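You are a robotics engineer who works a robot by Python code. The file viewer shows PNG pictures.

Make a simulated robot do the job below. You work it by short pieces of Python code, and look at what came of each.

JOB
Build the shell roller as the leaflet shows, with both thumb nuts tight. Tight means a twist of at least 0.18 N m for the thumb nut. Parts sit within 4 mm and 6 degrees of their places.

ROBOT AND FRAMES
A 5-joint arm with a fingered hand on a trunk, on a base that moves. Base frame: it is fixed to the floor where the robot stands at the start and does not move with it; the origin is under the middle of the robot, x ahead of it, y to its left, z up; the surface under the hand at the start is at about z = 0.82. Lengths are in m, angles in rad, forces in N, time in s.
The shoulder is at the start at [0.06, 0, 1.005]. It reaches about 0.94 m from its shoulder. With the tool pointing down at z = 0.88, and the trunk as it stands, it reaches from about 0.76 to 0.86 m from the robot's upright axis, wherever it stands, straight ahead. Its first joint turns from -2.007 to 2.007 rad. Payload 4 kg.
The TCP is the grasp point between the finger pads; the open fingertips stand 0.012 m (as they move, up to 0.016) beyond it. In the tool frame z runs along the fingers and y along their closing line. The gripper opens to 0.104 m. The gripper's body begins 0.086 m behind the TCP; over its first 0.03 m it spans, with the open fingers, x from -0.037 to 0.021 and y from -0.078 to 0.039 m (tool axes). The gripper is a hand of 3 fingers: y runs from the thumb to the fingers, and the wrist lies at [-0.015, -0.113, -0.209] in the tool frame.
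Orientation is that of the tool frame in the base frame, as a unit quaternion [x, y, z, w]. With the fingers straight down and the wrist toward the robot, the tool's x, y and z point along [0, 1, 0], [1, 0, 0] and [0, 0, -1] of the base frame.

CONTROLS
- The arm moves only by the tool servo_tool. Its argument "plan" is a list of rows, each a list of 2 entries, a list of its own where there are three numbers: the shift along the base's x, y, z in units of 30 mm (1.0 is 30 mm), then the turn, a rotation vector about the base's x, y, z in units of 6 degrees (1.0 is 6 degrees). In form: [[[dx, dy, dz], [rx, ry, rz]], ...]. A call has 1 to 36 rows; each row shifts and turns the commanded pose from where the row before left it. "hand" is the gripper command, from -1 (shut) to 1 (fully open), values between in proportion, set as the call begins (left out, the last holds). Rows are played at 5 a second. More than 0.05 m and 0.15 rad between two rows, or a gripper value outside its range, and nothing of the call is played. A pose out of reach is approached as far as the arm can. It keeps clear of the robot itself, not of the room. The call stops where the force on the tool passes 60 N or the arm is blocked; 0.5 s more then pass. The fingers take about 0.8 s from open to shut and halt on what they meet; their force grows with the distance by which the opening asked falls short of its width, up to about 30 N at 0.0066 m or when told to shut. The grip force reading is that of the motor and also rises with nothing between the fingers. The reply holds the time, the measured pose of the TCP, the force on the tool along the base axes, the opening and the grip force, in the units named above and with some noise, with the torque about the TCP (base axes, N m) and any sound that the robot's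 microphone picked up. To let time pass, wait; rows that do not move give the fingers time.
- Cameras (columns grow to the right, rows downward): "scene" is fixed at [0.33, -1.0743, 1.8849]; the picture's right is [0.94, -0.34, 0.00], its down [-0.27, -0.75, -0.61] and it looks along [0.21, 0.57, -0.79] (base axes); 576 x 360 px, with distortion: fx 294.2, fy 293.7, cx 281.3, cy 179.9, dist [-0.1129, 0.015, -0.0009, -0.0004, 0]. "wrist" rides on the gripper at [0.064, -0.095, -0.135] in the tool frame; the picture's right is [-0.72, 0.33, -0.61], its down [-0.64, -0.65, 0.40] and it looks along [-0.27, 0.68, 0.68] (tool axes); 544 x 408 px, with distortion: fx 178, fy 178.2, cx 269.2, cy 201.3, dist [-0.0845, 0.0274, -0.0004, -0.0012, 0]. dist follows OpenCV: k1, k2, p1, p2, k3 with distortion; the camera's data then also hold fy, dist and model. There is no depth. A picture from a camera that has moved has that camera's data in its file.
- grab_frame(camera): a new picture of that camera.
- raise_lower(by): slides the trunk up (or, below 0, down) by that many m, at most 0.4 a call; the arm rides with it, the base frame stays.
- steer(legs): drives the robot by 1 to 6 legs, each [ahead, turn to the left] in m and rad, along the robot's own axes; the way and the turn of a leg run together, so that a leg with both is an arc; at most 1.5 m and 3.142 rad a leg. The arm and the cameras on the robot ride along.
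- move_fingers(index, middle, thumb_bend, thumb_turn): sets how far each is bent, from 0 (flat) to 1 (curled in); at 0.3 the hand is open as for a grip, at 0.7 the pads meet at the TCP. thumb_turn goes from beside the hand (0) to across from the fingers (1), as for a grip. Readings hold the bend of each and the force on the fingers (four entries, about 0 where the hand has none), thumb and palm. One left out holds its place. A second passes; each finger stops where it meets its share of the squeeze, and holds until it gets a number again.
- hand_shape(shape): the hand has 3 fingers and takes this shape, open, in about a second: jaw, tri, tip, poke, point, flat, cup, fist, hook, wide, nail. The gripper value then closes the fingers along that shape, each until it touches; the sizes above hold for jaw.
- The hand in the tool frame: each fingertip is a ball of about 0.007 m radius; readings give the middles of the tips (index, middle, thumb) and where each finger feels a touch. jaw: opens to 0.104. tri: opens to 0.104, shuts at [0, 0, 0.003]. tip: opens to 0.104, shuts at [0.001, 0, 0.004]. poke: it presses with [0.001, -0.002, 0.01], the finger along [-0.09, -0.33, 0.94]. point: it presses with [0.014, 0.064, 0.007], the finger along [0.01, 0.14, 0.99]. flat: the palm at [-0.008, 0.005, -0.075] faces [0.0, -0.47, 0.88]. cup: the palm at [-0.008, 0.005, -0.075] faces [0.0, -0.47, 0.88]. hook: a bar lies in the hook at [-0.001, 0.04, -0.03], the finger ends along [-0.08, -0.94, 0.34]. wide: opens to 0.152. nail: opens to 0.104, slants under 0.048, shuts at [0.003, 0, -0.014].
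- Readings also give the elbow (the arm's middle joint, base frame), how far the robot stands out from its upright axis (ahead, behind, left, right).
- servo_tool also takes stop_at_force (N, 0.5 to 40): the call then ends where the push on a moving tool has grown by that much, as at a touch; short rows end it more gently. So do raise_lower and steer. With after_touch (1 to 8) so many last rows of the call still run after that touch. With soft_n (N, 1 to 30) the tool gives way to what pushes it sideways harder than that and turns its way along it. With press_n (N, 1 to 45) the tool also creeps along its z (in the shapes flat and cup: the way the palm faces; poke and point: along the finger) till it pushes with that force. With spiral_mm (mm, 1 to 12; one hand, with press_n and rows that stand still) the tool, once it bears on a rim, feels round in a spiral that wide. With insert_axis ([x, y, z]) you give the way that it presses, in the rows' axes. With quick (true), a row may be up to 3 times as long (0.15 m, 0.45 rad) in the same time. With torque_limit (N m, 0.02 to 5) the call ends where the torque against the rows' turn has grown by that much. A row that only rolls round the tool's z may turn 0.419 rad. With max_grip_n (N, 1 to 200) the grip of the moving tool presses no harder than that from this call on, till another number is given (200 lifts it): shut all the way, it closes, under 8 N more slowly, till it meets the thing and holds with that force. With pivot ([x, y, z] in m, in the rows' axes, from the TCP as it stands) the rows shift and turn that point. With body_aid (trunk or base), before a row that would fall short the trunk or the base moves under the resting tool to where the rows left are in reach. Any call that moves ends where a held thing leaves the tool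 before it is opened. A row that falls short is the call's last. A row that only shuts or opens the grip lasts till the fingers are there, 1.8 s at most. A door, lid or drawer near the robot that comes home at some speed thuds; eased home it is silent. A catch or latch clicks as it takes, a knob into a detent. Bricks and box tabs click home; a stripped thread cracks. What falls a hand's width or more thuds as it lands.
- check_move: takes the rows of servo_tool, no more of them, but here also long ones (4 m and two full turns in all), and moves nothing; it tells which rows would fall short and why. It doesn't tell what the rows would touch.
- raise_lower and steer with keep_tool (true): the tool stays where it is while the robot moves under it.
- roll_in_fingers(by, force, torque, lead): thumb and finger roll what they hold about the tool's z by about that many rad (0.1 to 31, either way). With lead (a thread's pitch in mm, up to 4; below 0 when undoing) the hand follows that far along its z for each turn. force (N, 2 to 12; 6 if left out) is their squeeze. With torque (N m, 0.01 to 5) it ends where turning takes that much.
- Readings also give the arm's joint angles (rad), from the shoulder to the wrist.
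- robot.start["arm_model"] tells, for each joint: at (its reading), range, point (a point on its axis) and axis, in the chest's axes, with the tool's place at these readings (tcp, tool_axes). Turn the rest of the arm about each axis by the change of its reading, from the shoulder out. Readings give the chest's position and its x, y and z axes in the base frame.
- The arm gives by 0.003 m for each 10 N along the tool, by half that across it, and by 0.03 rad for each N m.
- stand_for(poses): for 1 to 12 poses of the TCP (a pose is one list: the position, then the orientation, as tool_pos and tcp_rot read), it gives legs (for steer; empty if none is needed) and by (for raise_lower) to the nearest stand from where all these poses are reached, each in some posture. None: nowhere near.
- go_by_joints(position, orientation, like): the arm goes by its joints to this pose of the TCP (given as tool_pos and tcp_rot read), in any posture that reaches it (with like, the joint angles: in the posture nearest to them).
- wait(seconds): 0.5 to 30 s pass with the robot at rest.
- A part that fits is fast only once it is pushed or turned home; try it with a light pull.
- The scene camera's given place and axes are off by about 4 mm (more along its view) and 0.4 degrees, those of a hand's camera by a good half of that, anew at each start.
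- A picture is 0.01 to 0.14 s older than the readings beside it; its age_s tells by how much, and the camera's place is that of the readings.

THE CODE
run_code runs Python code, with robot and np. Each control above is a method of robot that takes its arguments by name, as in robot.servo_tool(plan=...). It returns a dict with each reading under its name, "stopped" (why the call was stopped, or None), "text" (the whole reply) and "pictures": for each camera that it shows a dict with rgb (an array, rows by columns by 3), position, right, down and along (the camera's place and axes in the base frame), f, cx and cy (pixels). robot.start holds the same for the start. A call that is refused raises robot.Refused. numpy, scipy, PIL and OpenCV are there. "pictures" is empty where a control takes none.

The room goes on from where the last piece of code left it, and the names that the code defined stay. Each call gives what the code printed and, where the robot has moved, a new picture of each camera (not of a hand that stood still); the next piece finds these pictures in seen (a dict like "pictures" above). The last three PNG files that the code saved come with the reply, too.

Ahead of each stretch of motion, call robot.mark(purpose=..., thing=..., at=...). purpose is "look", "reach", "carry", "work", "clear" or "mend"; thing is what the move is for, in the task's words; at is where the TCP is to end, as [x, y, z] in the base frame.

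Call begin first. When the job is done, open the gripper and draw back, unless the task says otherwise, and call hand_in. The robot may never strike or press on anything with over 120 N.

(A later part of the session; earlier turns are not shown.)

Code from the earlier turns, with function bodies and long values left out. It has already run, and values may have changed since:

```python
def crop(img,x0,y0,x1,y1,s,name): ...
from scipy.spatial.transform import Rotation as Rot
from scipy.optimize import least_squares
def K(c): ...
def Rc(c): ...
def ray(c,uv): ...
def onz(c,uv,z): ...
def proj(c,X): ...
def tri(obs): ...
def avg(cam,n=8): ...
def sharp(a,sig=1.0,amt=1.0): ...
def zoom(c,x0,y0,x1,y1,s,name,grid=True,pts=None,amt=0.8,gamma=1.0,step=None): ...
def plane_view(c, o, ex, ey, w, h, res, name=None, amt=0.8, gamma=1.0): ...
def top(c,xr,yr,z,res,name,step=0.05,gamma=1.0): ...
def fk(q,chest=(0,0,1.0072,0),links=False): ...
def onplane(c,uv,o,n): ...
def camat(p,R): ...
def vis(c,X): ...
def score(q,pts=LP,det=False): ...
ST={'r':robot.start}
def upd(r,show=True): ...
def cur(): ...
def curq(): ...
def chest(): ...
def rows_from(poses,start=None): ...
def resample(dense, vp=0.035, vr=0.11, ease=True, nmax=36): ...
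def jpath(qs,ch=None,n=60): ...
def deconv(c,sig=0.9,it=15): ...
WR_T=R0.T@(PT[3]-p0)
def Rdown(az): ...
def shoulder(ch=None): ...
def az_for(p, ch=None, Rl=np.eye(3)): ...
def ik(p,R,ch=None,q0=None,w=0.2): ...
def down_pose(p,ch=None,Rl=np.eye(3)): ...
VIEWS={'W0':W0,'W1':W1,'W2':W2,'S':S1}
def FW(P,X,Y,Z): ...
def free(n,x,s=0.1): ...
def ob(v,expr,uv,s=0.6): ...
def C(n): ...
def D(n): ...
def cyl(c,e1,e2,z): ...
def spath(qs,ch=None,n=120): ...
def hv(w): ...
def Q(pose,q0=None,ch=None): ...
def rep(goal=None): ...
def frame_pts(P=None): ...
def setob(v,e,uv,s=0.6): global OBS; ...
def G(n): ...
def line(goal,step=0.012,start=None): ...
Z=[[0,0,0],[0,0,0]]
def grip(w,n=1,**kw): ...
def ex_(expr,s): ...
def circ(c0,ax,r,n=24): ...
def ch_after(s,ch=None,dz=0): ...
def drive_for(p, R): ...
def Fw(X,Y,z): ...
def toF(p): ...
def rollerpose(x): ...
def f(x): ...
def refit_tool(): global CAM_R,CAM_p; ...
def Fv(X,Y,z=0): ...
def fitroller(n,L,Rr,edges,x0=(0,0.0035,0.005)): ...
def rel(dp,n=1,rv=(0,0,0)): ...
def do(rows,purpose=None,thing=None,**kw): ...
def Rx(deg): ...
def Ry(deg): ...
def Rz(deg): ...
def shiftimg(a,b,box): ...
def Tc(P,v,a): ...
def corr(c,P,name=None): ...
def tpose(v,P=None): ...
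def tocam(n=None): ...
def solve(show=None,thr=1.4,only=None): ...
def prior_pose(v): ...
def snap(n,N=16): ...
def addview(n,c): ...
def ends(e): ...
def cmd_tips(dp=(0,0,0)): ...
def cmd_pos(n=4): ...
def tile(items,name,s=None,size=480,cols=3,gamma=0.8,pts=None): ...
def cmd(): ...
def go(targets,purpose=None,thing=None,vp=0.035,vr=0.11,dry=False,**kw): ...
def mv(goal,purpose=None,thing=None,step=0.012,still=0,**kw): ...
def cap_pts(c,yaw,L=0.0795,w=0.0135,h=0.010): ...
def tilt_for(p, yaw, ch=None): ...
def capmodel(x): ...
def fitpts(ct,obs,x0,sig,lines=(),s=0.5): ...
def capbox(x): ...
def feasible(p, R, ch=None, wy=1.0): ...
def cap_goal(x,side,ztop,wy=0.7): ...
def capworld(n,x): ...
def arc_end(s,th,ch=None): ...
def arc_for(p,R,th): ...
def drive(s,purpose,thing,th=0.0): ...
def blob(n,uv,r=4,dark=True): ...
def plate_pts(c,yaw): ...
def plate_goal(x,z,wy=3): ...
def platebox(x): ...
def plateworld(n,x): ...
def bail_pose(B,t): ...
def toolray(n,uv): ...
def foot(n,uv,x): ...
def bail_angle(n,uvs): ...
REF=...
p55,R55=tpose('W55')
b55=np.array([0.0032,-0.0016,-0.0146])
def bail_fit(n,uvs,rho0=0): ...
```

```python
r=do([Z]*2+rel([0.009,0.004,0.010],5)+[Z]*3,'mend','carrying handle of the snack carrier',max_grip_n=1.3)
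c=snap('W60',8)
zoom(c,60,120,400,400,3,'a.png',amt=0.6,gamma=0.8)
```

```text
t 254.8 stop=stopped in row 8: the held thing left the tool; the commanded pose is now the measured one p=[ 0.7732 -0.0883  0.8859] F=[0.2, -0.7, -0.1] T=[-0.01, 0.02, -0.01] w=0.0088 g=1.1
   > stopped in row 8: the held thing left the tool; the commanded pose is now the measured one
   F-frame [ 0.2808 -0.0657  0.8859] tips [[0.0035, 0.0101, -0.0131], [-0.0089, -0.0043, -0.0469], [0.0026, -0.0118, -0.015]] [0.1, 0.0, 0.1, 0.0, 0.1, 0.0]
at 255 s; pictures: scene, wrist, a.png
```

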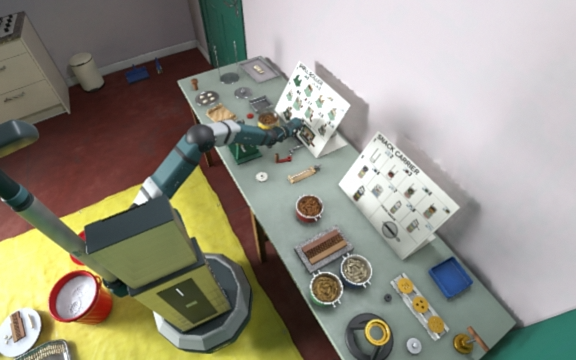

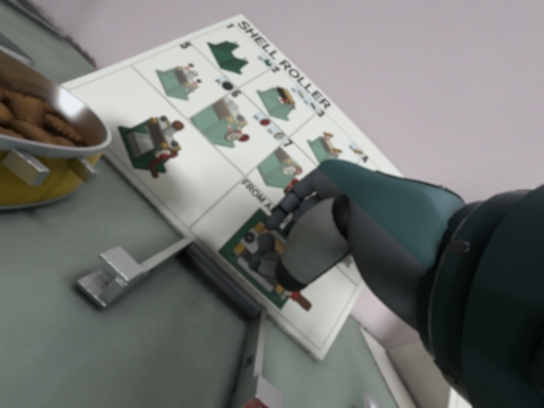

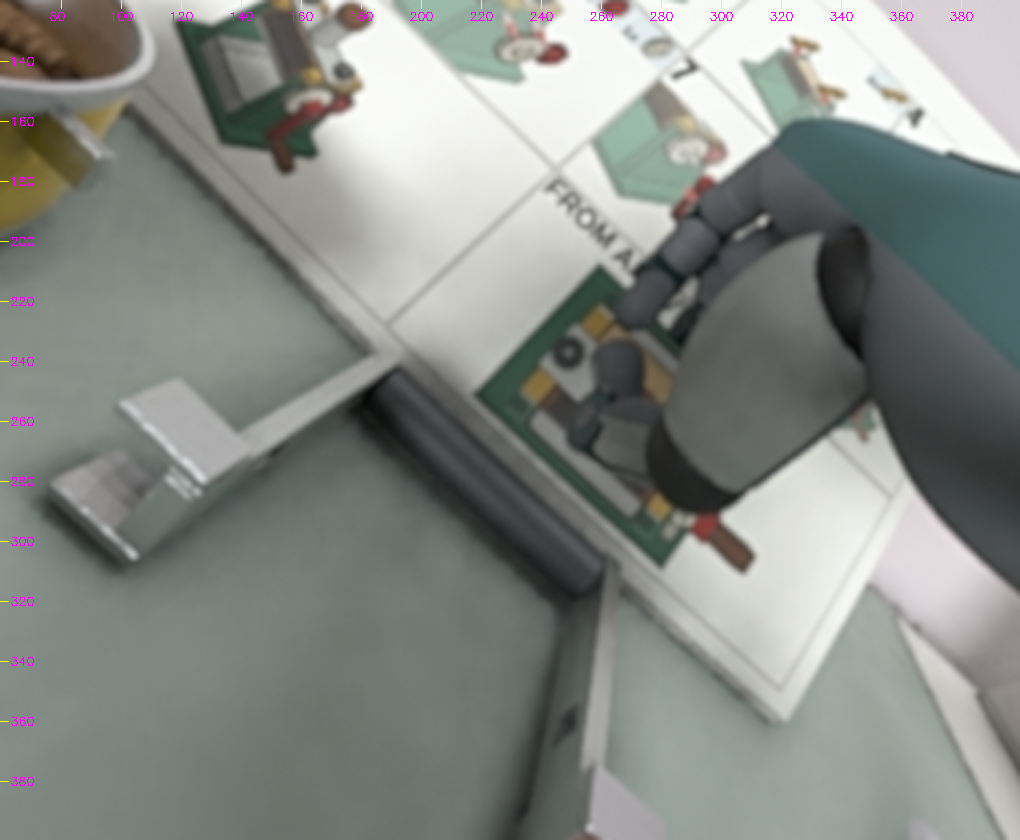

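```python
c=snap('W60',16)
top(C('W60'),(0.60,0.84),(-0.24,0.02),0.830,0.0003,'a.png',0.02,0.8)
s=avg('scene',24); addview('S7',s)
top(C('S7'),(0.35,0.90),(-0.70,0.10),0.825,0.0007,'b.png',0.05,0.9)
for j in robot.start['arm_model']['joints'] if 'joints' in robot.start['arm_model'] else robot.start['arm_model']: print(j)
```

```text
at
range
point
axis
slides
tcp
tool_axes
at 255 s; pictures: a.png, b.png
```

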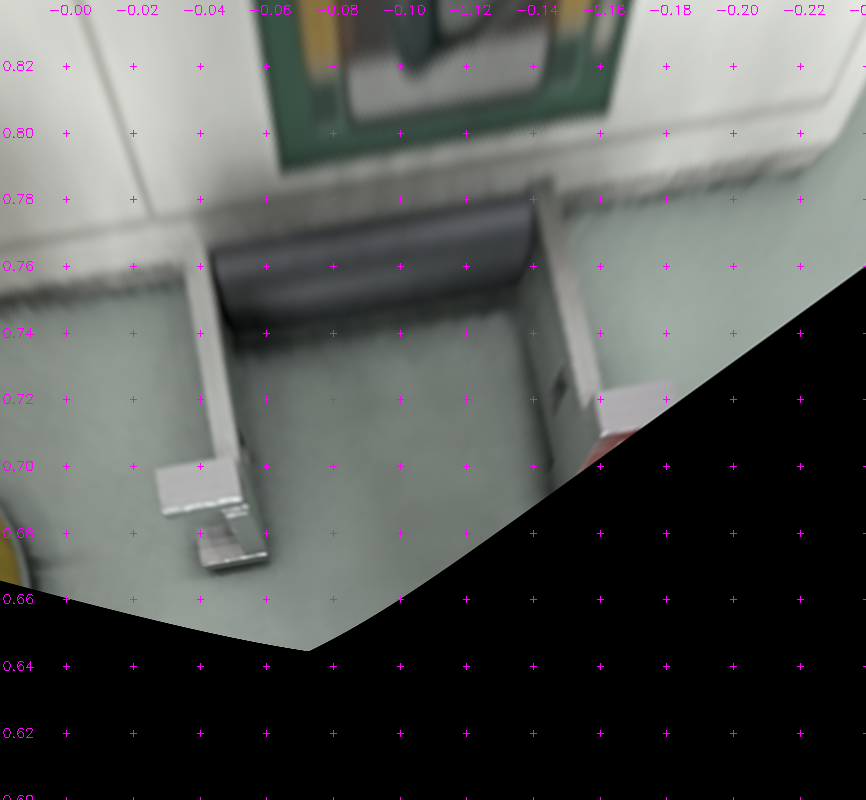

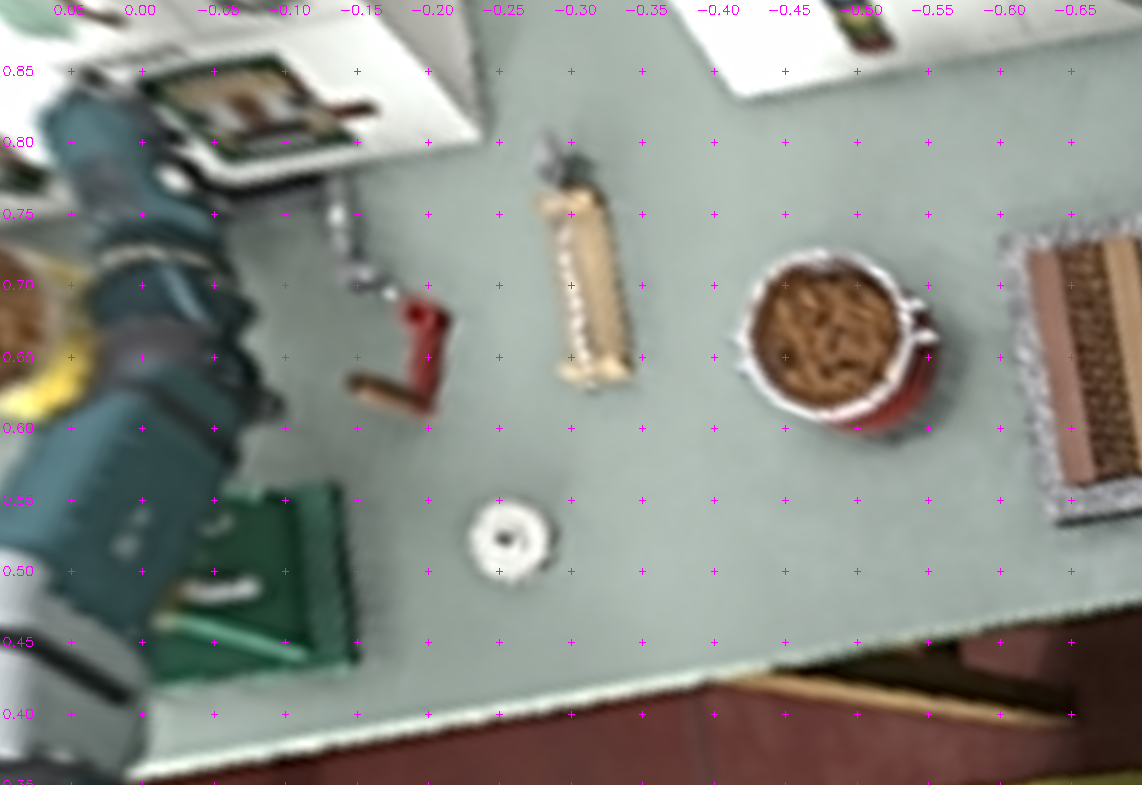

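```python
for n in ['W47','W48','W49','W50','W51','W52']:
    st=VIEWS[n]['st']; R=Rot.from_quat(st['tcp_rot']).as_matrix()
    print(n,st['t'],st['tool_pos'],st.get('shape'),st['gripper_width'],'z',R[:,2].round(2),'tips',[(np.array(st['tool_pos'])+R@np.array(t)).round(4).tolist() for t in st['fingertips']])
print(robot.start['arm_model']['range'])
for B in ([0.58,-0.36,0.90],[0.60,-0.34,0.90]):
  for t in (55,65,75,85):
    P=bail_pose(B,t); q=ik(*P); print(B,t,np.round(q[0],2),q[1:], 'wrist',(P[0]+P[1]@WR_T).round(3),'cam',(P[0]+P[1]@np.array([0.064,-0.095,-0.135])).round(3))
print(shoulder())
```

```text
W47 184.8 [0.4889, -0.0544, 0.9809] tri 0.0284 z [ 0.    0.01 -1.  ] tips [[0.5075, -0.0444, 0.9768], [0.5105, -0.0615, 0.9765], [0.4643, -0.0578, 0.9782]]
W48 190.1 [0.6933, -0.0573, 0.8859] tip 0.0965 z [ 0.  0. -1.] tips [[0.751, -0.0511, 0.8839], [0.6915, -0.0667, 0.9305], [0.635, -0.0626, 0.8837]]
W49 190.1 [0.6933, -0.0573, 0.8859] tip 0.0965 z [ 0.  0. -1.] tips [[0.751, -0.0511, 0.8839], [0.6915, -0.0667, 0.9305], [0.635, -0.0626, 0.8837]]
W50 227.4 [0.7377, -0.1062, 0.8654] jaw 0.0376 z [ 0.01 -0.11 -0.99] tips [[0.7614, -0.0965, 0.86], [0.7646, -0.1131, 0.8632], [0.7123, -0.1108, 0.8623]]
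W51 231.7 [0.7105, -0.1132, 0.8487] jaw 0.0367 z [ 0.02 -0.11 -0.99] tips [[0.7333, -0.1035, 0.8447], [0.7374, -0.1203, 0.8467], [0.6851, -0.1177, 0.8455]]
W52 241.1 [0.7313, -0.1034, 0.8696] nail 0.0306 z [ 0.01 -0.02 -1.  ] tips [[0.7496, -0.0919, 0.8832], [0.7312, -0.1118, 0.9166], [0.7096, -0.111, 0.8841]]
[[-1.95477, 1.95477], [-0.31416, 2.70526], [0.0, 0.0], [0.03491, 2.56563], [0.0, 0.0], [-2.00713, 2.00713], [-3.00197, 3.00197]]
[0.58, -0.36, 0.9] 55 [ 1.62  0.6   2.38 -1.45 -0.  ] (np.float64(4.899679706852426e-06), np.float64(6.765509209311626e-05)) wrist [ 0.359 -0.397  0.92 ] cam [ 0.423 -0.312  0.893]
[0.58, -0.36, 0.9] 65 [ 1.62  0.74  2.34 -1.72 -0.  ] (np.float64(3.796936240541448e-06), np.float64(5.307410372662755e-05)) wrist [ 0.359 -0.397  0.881] cam [ 0.426 -0.312  0.866]
[0.58, -0.36, 0.9] 75 [ 1.62  0.87  2.27 -1.95  0.  ] (np.float64(2.4177645139914253e-06), np.float64(3.529715441349677e-05)) wrist [ 0.365 -0.396  0.842] cam [ 0.434 -0.311  0.841]
[0.58, -0.36, 0.9] 85 [ 1.62  0.91  2.21 -2.01 -0.  ] (np.float64(0.010180101436203941), np.float64(0.09722408522610294)) wrist [ 0.379 -0.395  0.805] cam [ 0.447 -0.31   0.817]
[0.6, -0.34, 0.9] 55 [ 1.59  0.62  2.31 -1.4  -0.  ] (np.float64(4.064485763464924e-06), np.float64(5.841226384787736e-05)) wrist [ 0.38  -0.384  0.92 ] cam [ 0.441 -0.297  0.893]
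[0.6, -0.34, 0.9] 65 [ 1.59  0.75  2.27 -1.66 -0.  ] (np.float64(3.0390017093688077e-06), np.float64(4.422713084288077e-05)) wrist [ 0.38  -0.384  0.881] cam [ 0.445 -0.297  0.866]
[0.6, -0.34, 0.9] 75 [ 1.59  0.88  2.2  -1.89  0.  ] (np.float64(1.7793113719157747e-06), np.float64(2.7049651046599283e-05)) wrist [ 0.387 -0.383  0.842] cam [ 0.453 -0.296  0.841]
[0.6, -0.34, 0.9] 85 [ 1.59  0.95  2.12 -2.01 -0.  ] (np.float64(0.006074040016704226), np.float64(0.056684212789303544)) wrist [ 0.4   -0.382  0.805] cam [ 0.465 -0.294  0.817]
[ 0.0441 -0.4254  1.0058]
at 255 s; pictures: none, as the robot has not moved
```

```python
from scipy.optimize import brentq
def barR(p,yaw,t):
    # tool pitched by t about a level bar of the given yaw, leaned about its pinch axis so the arm can hold it
    ph=brentq(lambda ph:az_for(p,None,Rx(-t)@Ry(ph))-yaw,-50,50); return ph,Rdown(yaw)@Rx(-t)@Ry(ph)
def at_local(X,loc,yaw,t):
    X=np.array(X,float); p=X.copy()
    for i in range(6):
        ph,R=barR(p,yaw,t); p=X-R@np.array(loc)
    return p,R
bm=np.array([0.7630,-0.0930,0.8297]); ybl=np.radians(10)
IDX=np.array([0.003,0.0345,0.002])
P1=at_local(bm+[0,0,0.030],IDX,ybl,0); print(P1,barR(P1[0],ybl,0)[0])
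p,R=cmd()
Pm=at_local([0.742,-0.098,0.892],[0,0,0],np.radians(19),20)
go([Pm],'mend','carrying handle of the snack carrier',vp=0.02)
go([P1],'mend','carrying handle of the snack carrier',vp=0.012,hand=hv(0.055))
print(ST['r']['fingertips'])
c=snap('W61',8); p,R=tpose('W61'); tips=p+np.array(ST['r']['fingertips'])@R.T; print(tips)
bx=np.array([-np.sin(ybl),np.cos(ybl),0])
zoom(c,100,120,400,400,4,'a.png',amt=0.6,gamma=0.8,pts=proj(C('W61'),np.array([bm+bx*s for s in (-0.047,0,0.047)]+[tips[0],tips[2]])))
```

```text
(array([ 0.7296, -0.1023,  0.8611]), array([[-0.1708,  0.9848, -0.0311],
       [ 0.9689,  0.1736,  0.1764],
       [ 0.1792,  0.    , -0.9838]])) 10.32087215422377
t 256.3 stop=None p=[ 0.7409 -0.099   0.8927] F=[0.4, -0.4, 0.4] T=[-0.03, 0.0, 0.02] w=0.0053 g=0.1 err mm [-1.1 -1.   0.7] deg [ 0.1 -0.2 -0. ]
t 257.9 stop=None p=[ 0.7284 -0.104   0.8612] F=[-0.7, 0.3, 0.4] T=[0.01, -0.03, -0.03] w=0.0549 g=0.0 err mm [-1.2 -1.8  0.1] deg [-0.2  0.1 -0.1]
[[-0.0003, 0.0338, -0.0085], [-0.0095, -0.0041, -0.0471], [-0.0001, -0.0357, -0.0096]]
[[ 0.7626 -0.0996  0.8692]
 [ 0.7281 -0.1218  0.9057]
 [ 0.6942 -0.1117  0.8706]]
at 258 s; pictures: scene, wrist, a.png
```

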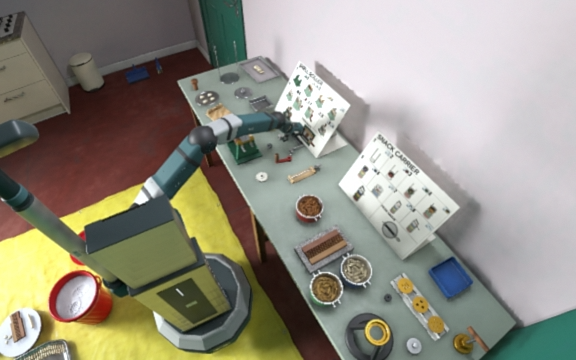

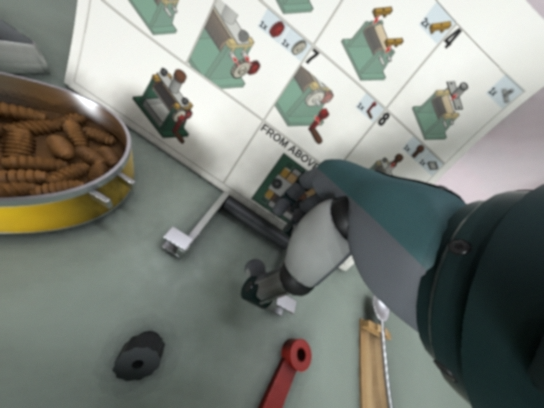

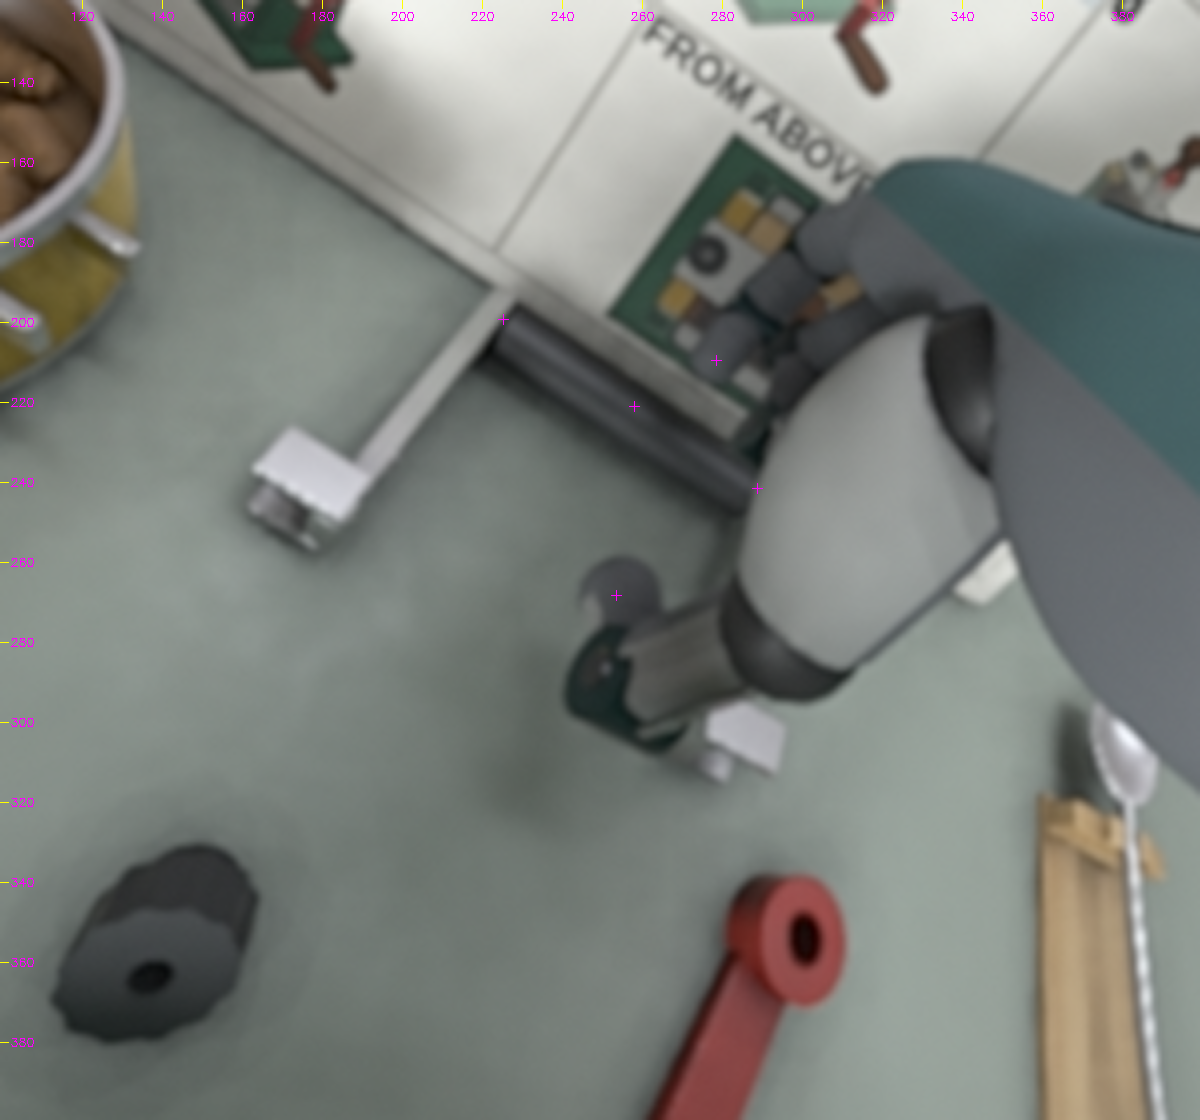

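```python
def T2(obs): 
    A=np.zeros((3,3)); b=np.zeros(3); L=[]
    for n,uv in obs:
        c=C(n); d=np.array(ray(c,uv)).reshape(-1,3)[0]; d/=np.linalg.norm(d); M=np.eye(3)-np.outer(d,d); A+=M; b+=M@np.array(c['position'])
    X=np.linalg.solve(A,b); return X,[ (proj(C(n),X)[0]-uv).round(1).tolist() for n,uv in obs]
print('green BL',T2([('W61',(251.5,197.5)),('W60',(218,251.5)),('W56',(264,193)),('W54',(284,180))]))
print('green TL',T2([('W61',(283,152.5)),('W60',(260,208)),('W56',(310,160)),('W54',(336.5,141.5))]))
print('line corner',T2([('W61',(223,182)),('W60',(189.5,226.5)),('W56',(242.5,168)),('W54',(260.5,152))]))
print('bar left end',T2([('W61',(225.5,201)),('W60',(187,248))]))
print('prong',T2([('W61',(172.5,226.5)),('W60',(119.5,245.5))]),T2([('W61',(162,236.5)),('W60',(99,254))]))
for uv in [(280,207),(286,197),(294,189),(308,180),(299,181)]:
    print(uv,foot('W61',uv,0.003))
top(C('W61'),(0.60,0.84),(-0.24,0.02),0.830,0.0003,'a.png',0.02,0.8)
```

```text
green BL (array([ 0.7783, -0.0665,  0.8358]), [[-0.8, -0.0], [-0.3, 0.4], [0.6, -0.2], [0.6, 0.2]])
green TL (array([ 0.8096, -0.0608,  0.8947]), [[-0.6, 0.0], [-0.5, 0.2], [0.2, -0.4], [0.9, 0.5]])
line corner (array([ 0.7648, -0.0296,  0.8377]), [[-0.9, -0.1], [-0.4, 0.7], [0.6, 0.2], [0.7, -0.4]])
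bar left end (array([ 0.7532, -0.0474,  0.8295]), [[-0.6, -0.3], [0.7, 0.5]])
prong (array([ 0.6836, -0.0385,  0.8494]), [[-0.7, -0.2], [0.9, 0.5]]) (array([ 0.6726, -0.0398,  0.8488]), [[-0.2, -0.0], [0.3, 0.2]])
(280, 207) (array([ 0.003 ,  0.0307, -0.0156]), array([ 0.7592, -0.0982,  0.8768]))
(286, 197) (array([ 0.003 ,  0.0442, -0.0193]), array([ 0.7727, -0.0965,  0.8804]))
(294, 189) (array([ 0.003 ,  0.0509, -0.029 ]), array([ 0.7796, -0.097 ,  0.89  ]))
(308, 180) (array([ 0.003 ,  0.0511, -0.0483]), array([ 0.7804, -0.1003,  0.909 ]))
(299, 181) (array([ 0.003 ,  0.0623, -0.0329]), array([ 0.7909, -0.0957,  0.8938]))
at 258 s; pictures: a.png
```

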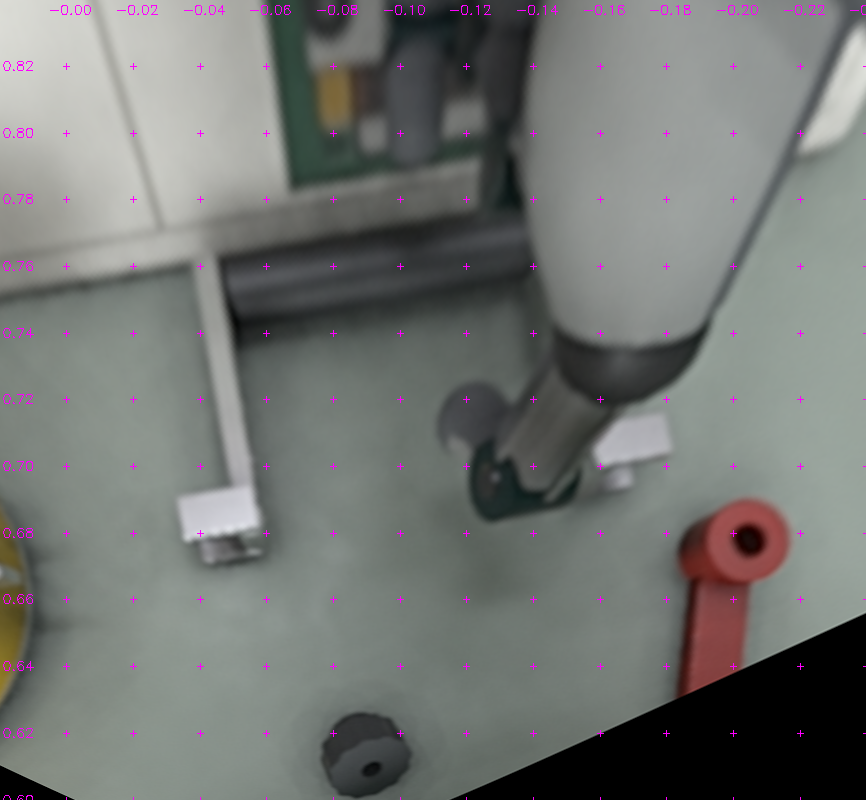

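```python
p,R=cur(); tip=p+R@np.array(ST['r']['fingertips'][0]); d=np.array([0.7610,-0.0940,0.858])-tip; print(d)
robot.mark(purpose='mend',thing='carrying handle of the snack carrier',at=list(map(float,p+d+[-0.035,0,-0.014])))
r=do(rel(d,2)+rel([0,0,-0.018],5),stop_at_force=3)
p,R=cur(); print('tip',p+R@np.array(r['fingertips'][0]))
```

```text
[-0.001   0.0059 -0.0114]
t 260.1 stop=stopped in row 7: the force on the tool changed by as much as was asked; the commanded pose now lies on the row's line, as far along as the tool got p=[ 0.7281 -0.0973  0.8368] F=[-0.1, 0.1, -0.7] T=[0.0, 0.02, 0.03] w=0.0549 g=0.1
   > stopped in row 7: the force on the tool changed by as much as was asked; the commanded pose now lies on the row's line, as far along as the tool got
   F-frame [ 0.235  -0.0695  0.8368] tips [[-0.0002, 0.0351, -0.0089], [-0.0095, -0.0041, -0.0471], [-0.0001, -0.0357, -0.0096]] [0.1, 0.0, 0.1, 0.0, 0.1, 0.0]
tip [ 0.763  -0.0928  0.8454]
at 260 s; pictures: scene, wrist
```

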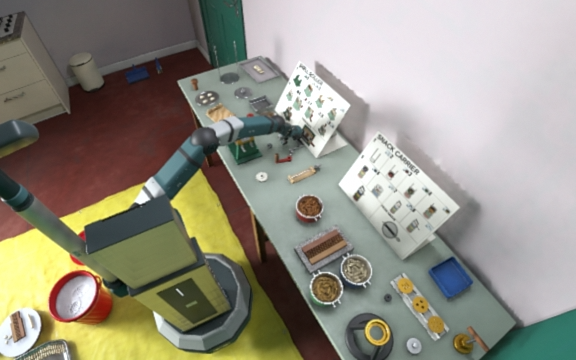

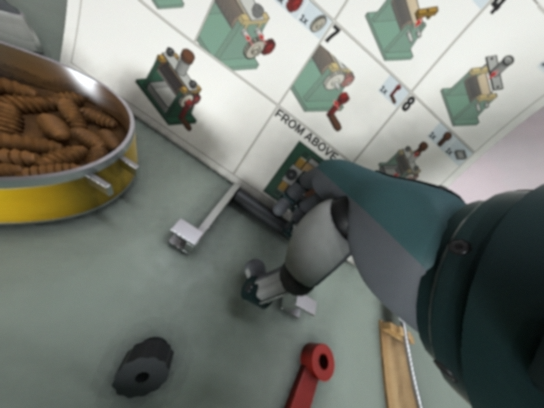

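```python
r=do([Z]*2+rel([-0.036,0.002,0],7)+[Z],press_n=2.5)
p,R=cur(); print('tip',p+R@np.array(r['fingertips'][0]))
c=snap('W62',8)
top(C('W62'),(0.60,0.84),(-0.24,0.02),0.830,0.0003,'a.png',0.02,0.8)
```

```text
t 262.0 stop=None p=[ 0.701  -0.0959  0.8378] F=[0.6, -0.7, 3.5] T=[0.01, -0.16, 0.0] w=0.0553 g=0.0
   > touch: [[-0.005, 0.032, -0.0005], -, -]
   > out of reach, approached as far as the arm can: row 8 (row 8: the arm can't take that pose from this posture; short by 0.002 m and 0.0 rad)
   F-frame [ 0.2082 -0.0651  0.8378] tips [[0.0005, 0.0347, -0.0085], [-0.0095, -0.0041, -0.0471], [-0.0001, -0.0357, -0.0096]] [3.6, 0.1, 0.0, 0.1, 0.0, 0.0]
tip [ 0.7354 -0.0907  0.8461]
at 262 s; pictures: scene, wrist, a.png
```

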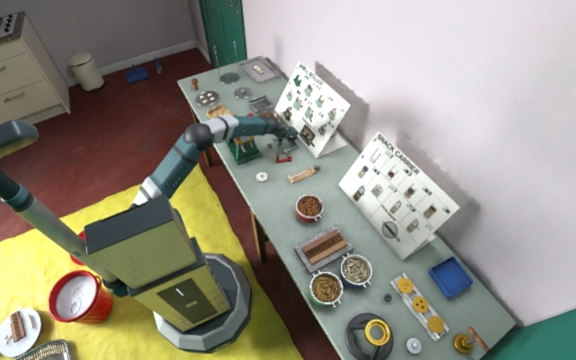

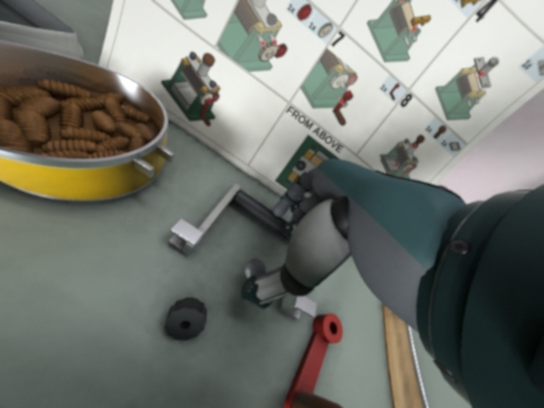

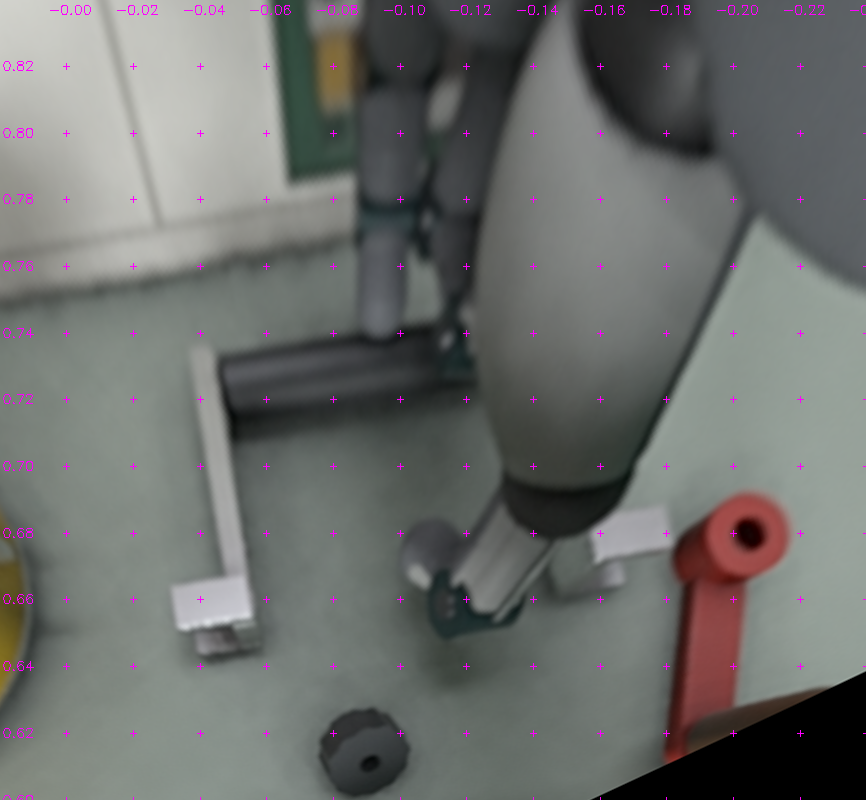

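```python
ybl=np.radians(9.5)
p,R=cmd()
def LP(p,t=0,yaw=None): 
    p=np.array(p,float); return p,barR(p,ybl if yaw is None else yaw,t)[1]
mv([LP(p+[-0.0065,0,0]),LP(p+[-0.0065,0,0.010])],step=0.004)
bm=np.array([0.7255,-0.093,0.8297])
NT=np.array([0.0025,-0.0007,-0.014])
Pg=at_local(bm+[0,0,0.022],NT,ybl,0)
mv(Pg,step=0.008,hand=hv(0.029),still=1)
c=snap('W63',8); p,R=tpose('W63'); tips=p+np.array(ST['r']['fingertips'])@R.T; print(tips,(tips[0]+tips[2])/2)
top(C('W63'),(0.60,0.84),(-0.24,0.02),0.830,0.0003,'a.png',0.02,0.8)
bx=np.array([-np.sin(ybl),np.cos(ybl),0])
zoom(c,100,120,400,400,4,'b.png',amt=0.6,gamma=0.8,pts=proj(C('W63'),np.array([bm+bx*s for s in (-0.047,0,0.047)]+[tips[0],tips[2]])))
```

```text
t 263.5 stop=None p=[ 0.6939 -0.0951  0.846 ] F=[0.2, -0.1, -0.1] T=[-0.01, 0.02, -0.02] w=0.0552 g=0.0 err mm [ 0.7 -0.4 -0.2] deg [-0.1  0.1 -0. ]
t 265.1 stop=None p=[ 0.7264 -0.0923  0.8359] F=[0.5, -0.2, 0.3] T=[0.05, 0.01, -0.01] w=0.0301 g=0.0 err mm [ 0.3  0.3 -1.6] deg [ 0.  -0.2 -0.1]
[[ 0.7477 -0.0907  0.8504]
 [ 0.7259 -0.1117  0.8818]
 [ 0.7031 -0.0983  0.8511]] [ 0.7254 -0.0945  0.8508]
at 265 s; pictures: scene, wrist, a.png, b.png
```

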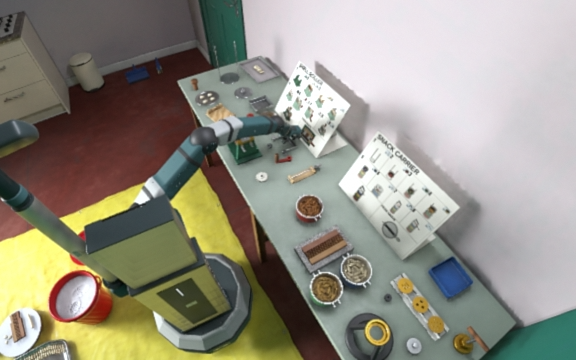

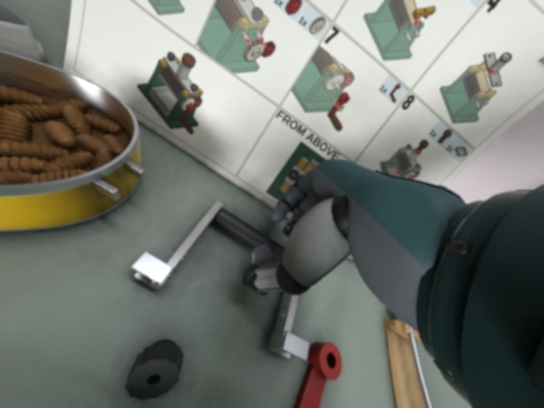

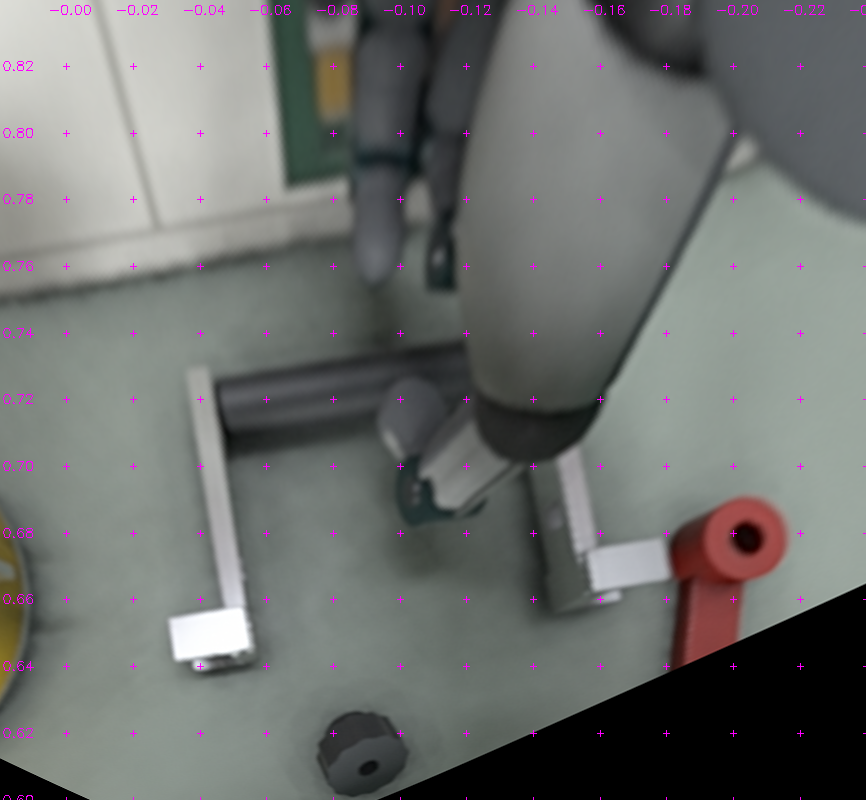

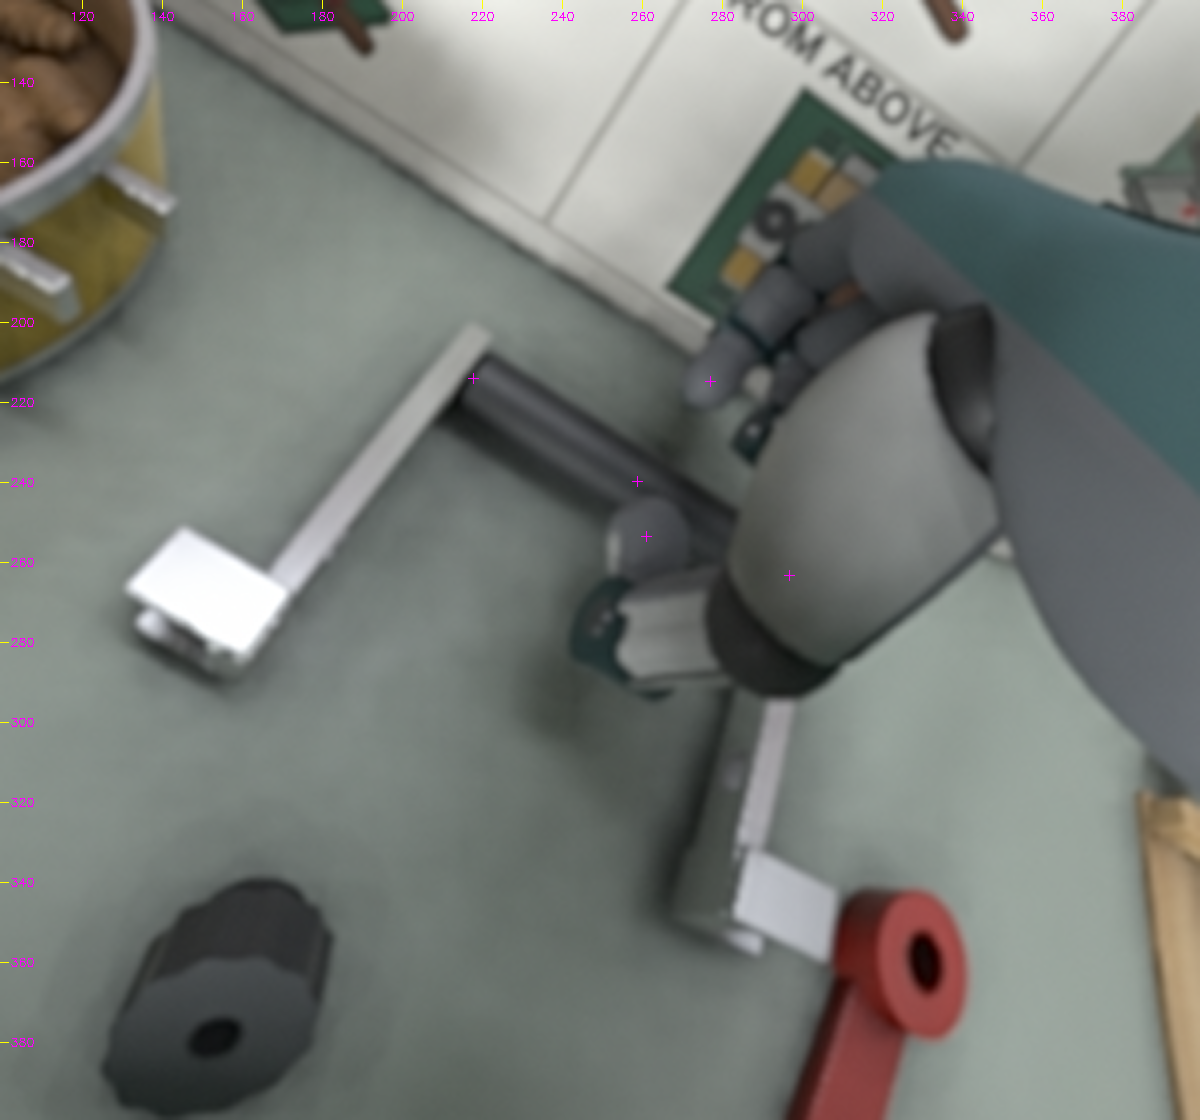

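```python
r=do(rel([0.0,0.0015,-0.012],2)+rel([0,0,-0.014],4),'mend','carrying handle of the snack carrier',stop_at_force=3)
r=grip(0.004,3,max_grip_n=8,press_n=3)
p,R=cmd()
mv(LP(p+[0,0,0.035]),step=0.008,still=1)
print(ST['r']['fingertips'])
c=snap('W64',8)
zoom(c,100,120,400,400,4,'b.png',amt=0.6,gamma=0.8)
```

```text
t 267.1 stop=stopped in row 6: the force on the tool changed by as much as was asked; the commanded pose now lies on the row's line, as far along as the tool got p=[ 0.7284 -0.0922  0.8161] F=[0.6, -0.8, 0.3] T=[-0.01, 0.0, 0.01] w=0.0292 g=0.1
   > touch: [-, [-0.0113, 0.0001, -0.0239], -]
   > stopped in row 6: the force on the tool changed by as much as was asked; the commanded pose now lies on the row's line, as far along as the tool got
   F-frame [ 0.2359 -0.0645  0.8161] tips [[0.0016, 0.0214, -0.0138], [-0.0086, -0.0043, -0.047], [0.0021, -0.0231, -0.0149]] [0.1, 0.4, 0.1, 0.1, 0.0, 0.1]
t 269.5 stop=None p=[ 0.7267 -0.0917  0.8163] F=[0.3, -0.2, 2.3] T=[0.0, -0.01, -0.01] w=0.0113 g=7.8
   > mean force: [-0.72, -0.33, 3.49]
   > touch: [[0.0025, 0.0079, -0.0135], -, [0.0035, -0.01, -0.0144]]
[[0.0028, 0.0118, -0.0143], [-0.0095, -0.0024, -0.0577], [0.0028, -0.0151, -0.0152]] [8.4, 0.0, 0.0, 0.0, 8.8, 0.0]
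t 270.9 stop=None p=[ 0.7264 -0.0915  0.85  ] F=[-0.1, -0.5, -0.9] T=[-0.01, -0.03, 0.01] w=0.0109 g=7.5 err mm [ 0.1 -0.6  0.1] deg [-0.2 -0.1  0.2]
   > touch: [[0.0032, 0.0071, -0.012], -, [0.0027, -0.0102, -0.0145]]
[[0.0032, 0.0117, -0.0131], [-0.0093, -0.0029, -0.0589], [0.0028, -0.0151, -0.0152]]
at 271 s; pictures: scene, wrist, b.png
```

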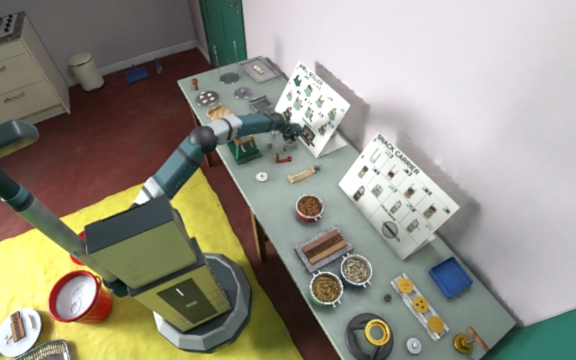

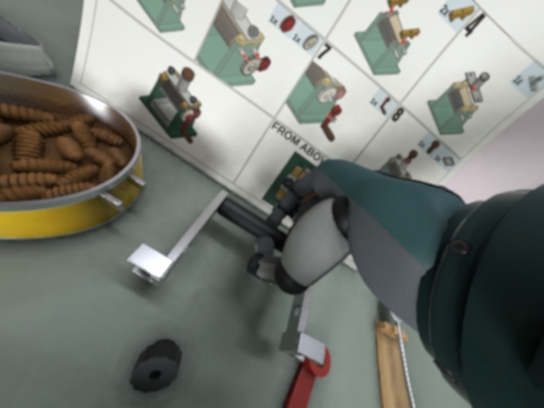

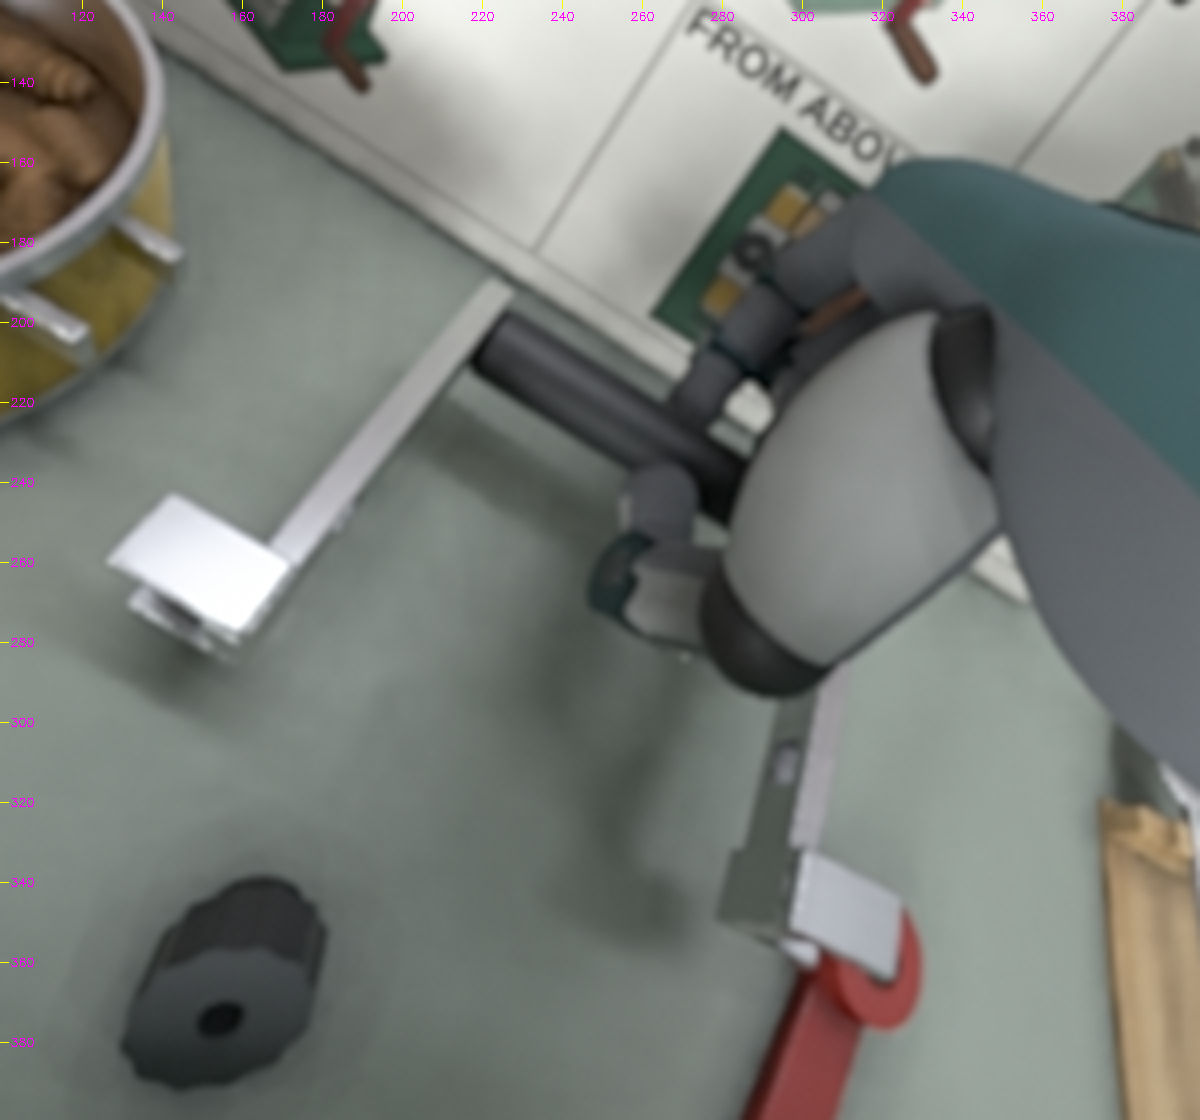

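```python
bail_fit('W64',[(142.5,242.5),(172,260),(158.5,277),(126,259.5),(300,332.5),(324.5,343),(323,364),(296.5,351)],0)
p,R=cur(); tp=np.array(ST['r']['fingertips']); BT=(tp[0]+tp[2])/2+[0,0,0.001]
PH=barR(p,ybl,0)[0]; print('phi',PH,BT)
def bail_pose(B,t,ph=None):
    ph=PH if ph is None else ph; Rl=Rx(-t)@Ry(ph); B=np.array(B,float); p=B.copy()
    for i in range(6):
        R=Rdown(az_for(p,None,Rl))@Rl; p=B-R@BT
    return p,R
# bail points in the tool frame
Rl0=Ry(PH).T
BP=np.array([BT+Rl0@np.array([x,y,z]) for x in (-0.066,0.066) for y,z in ((-0.078,-0.019),(-0.078,0.008))]+[BT+Rl0@np.array([x,0.008,0]) for x in (-0.05,0.05)])
way=[bail_pose([0.722,-0.11,0.93],5),bail_pose([0.68,-0.23,0.985],28),bail_pose([0.615,-0.345,0.96],58),bail_pose([0.598,-0.362,0.918],70)]
poses=go(way,dry=True,vp=0.03,vr=0.1)
for P,Q_ in poses:
    X=P+BP@Q_.T; print('feet',X[1].round(3),X[3].round(3),'cam',(P+Q_@np.array([0.064,-0.095,-0.135])).round(3),'wr',(P+Q_@WR_T).round(3))
print(np.degrees(np.arctan2(-(poses[-1][1]@Rl0)[0,0],(poses[-1][1]@Rl0)[1,0])))
```

```text
rot [ -4.  -16.1   1.6] shift [0.0017 0.0003 0.001 ] rms 0.62 beta -0.1 bar [ 0.7247 -0.0898  0.8636]
[[ 0.651 -0.034  0.876]
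 [ 0.654 -0.053  0.877]
 [ 0.643 -0.055  0.877]
 [ 0.64  -0.035  0.875]
 [ 0.668 -0.142  0.883]
 [ 0.671 -0.16   0.884]
 [ 0.66  -0.162  0.884]
 [ 0.657 -0.144  0.883]]
phi 11.365172745648735 [ 0.003  -0.0017 -0.0131]
19 rows; q end [ 1.6318  0.7593  2.2769 -1.7677  0.0707]
[ 0.728 -0.091  0.863] low 0.852
[ 0.728 -0.095  0.885] low 0.872
[ 0.726 -0.107  0.911] low 0.896
[ 0.722 -0.122  0.935] low 0.917
[ 0.718 -0.14   0.956] low 0.934
[ 0.712 -0.162  0.973] low 0.946
[ 0.704 -0.188  0.983] low 0.951
[ 0.694 -0.214  0.983] low 0.946
[ 0.685 -0.237  0.968] low 0.927
[ 0.677 -0.258  0.952] low 0.908
[ 0.665 -0.281  0.939] low 0.892
[ 0.651 -0.304  0.931] low 0.88
[ 0.639 -0.323  0.931] low 0.877
[ 0.63  -0.337  0.939] low 0.881
[ 0.627 -0.345  0.952] low 0.891
[ 0.627 -0.351  0.963] low 0.9
[ 0.621 -0.359  0.949] low 0.884
[ 0.615 -0.363  0.927] low 0.862
[ 0.611 -0.364  0.915] low 0.85
every row is in reach
fingertips at the last pose, as now bent (base frame): [[0.603, -0.363, 0.931], [0.556, -0.379, 0.932], [0.592, -0.362, 0.906]]
feet [ 0.66  -0.17   0.867] [ 0.638 -0.04   0.867] cam [ 0.626 -0.072  1.006] wr [ 0.623 -0.166  1.063]
feet [ 0.661 -0.174  0.887] [ 0.638 -0.044  0.887] cam [ 0.623 -0.077  1.026] wr [ 0.618 -0.172  1.082]
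feet [ 0.658 -0.185  0.91 ] [ 0.636 -0.055  0.91 ] cam [ 0.615 -0.089  1.048] wr [ 0.608 -0.184  1.104]
feet [ 0.654 -0.199  0.931] [ 0.633 -0.069  0.931] cam [ 0.605 -0.104  1.067] wr [ 0.595 -0.2    1.121]
feet [ 0.65  -0.217  0.946] [ 0.63  -0.087  0.946] cam [ 0.593 -0.124  1.08 ] wr [ 0.579 -0.219  1.132]
feet [ 0.644 -0.238  0.956] [ 0.626 -0.108  0.957] cam [ 0.578 -0.146  1.087] wr [ 0.558 -0.242  1.137]
feet [ 0.636 -0.262  0.96 ] [ 0.62  -0.131  0.961] cam [ 0.56  -0.17   1.086] wr [ 0.535 -0.266  1.132]
feet [ 0.627 -0.287  0.953] [ 0.613 -0.156  0.954] cam [ 0.543 -0.194  1.073] wr [ 0.511 -0.29   1.116]
feet [ 0.619 -0.308  0.934] [ 0.608 -0.176  0.934] cam [ 0.53  -0.213  1.049] wr [ 0.494 -0.308  1.09 ]
feet [ 0.61  -0.328  0.914] [ 0.602 -0.196  0.913] cam [ 0.517 -0.231  1.023] wr [ 0.476 -0.326  1.062]
feet [ 0.6   -0.349  0.896] [ 0.595 -0.217  0.895] cam [ 0.501 -0.25   0.999] wr [ 0.456 -0.343  1.035]
feet [ 0.588 -0.37   0.883] [ 0.587 -0.238  0.882] cam [ 0.484 -0.268  0.977] wr [ 0.433 -0.36   1.009]
feet [ 0.579 -0.388  0.878] [ 0.581 -0.256  0.877] cam [ 0.469 -0.283  0.962] wr [ 0.413 -0.374  0.989]
feet [ 0.574 -0.401  0.88 ] [ 0.579 -0.269  0.879] cam [ 0.459 -0.294  0.954] wr [ 0.399 -0.383  0.975]
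feet [ 0.576 -0.408  0.888] [ 0.583 -0.276  0.888] cam [ 0.456 -0.3    0.951] wr [ 0.393 -0.389  0.966]
feet [ 0.581 -0.414  0.895] [ 0.59  -0.282  0.895] cam [ 0.457 -0.304  0.946] wr [ 0.392 -0.392  0.955]
feet [ 0.58  -0.422  0.877] [ 0.591 -0.29   0.878] cam [ 0.454 -0.31   0.917] wr [ 0.387 -0.397  0.921]
feet [ 0.576 -0.425  0.855] [ 0.587 -0.294  0.855] cam [ 0.449 -0.312  0.89 ] wr [ 0.382 -0.399  0.892]
feet [ 0.573 -0.426  0.842] [ 0.585 -0.295  0.842] cam [ 0.446 -0.313  0.875] wr [ 0.378 -0.399  0.878]
-5.022172256209419
at 271 s; pictures: scene, wrist
```

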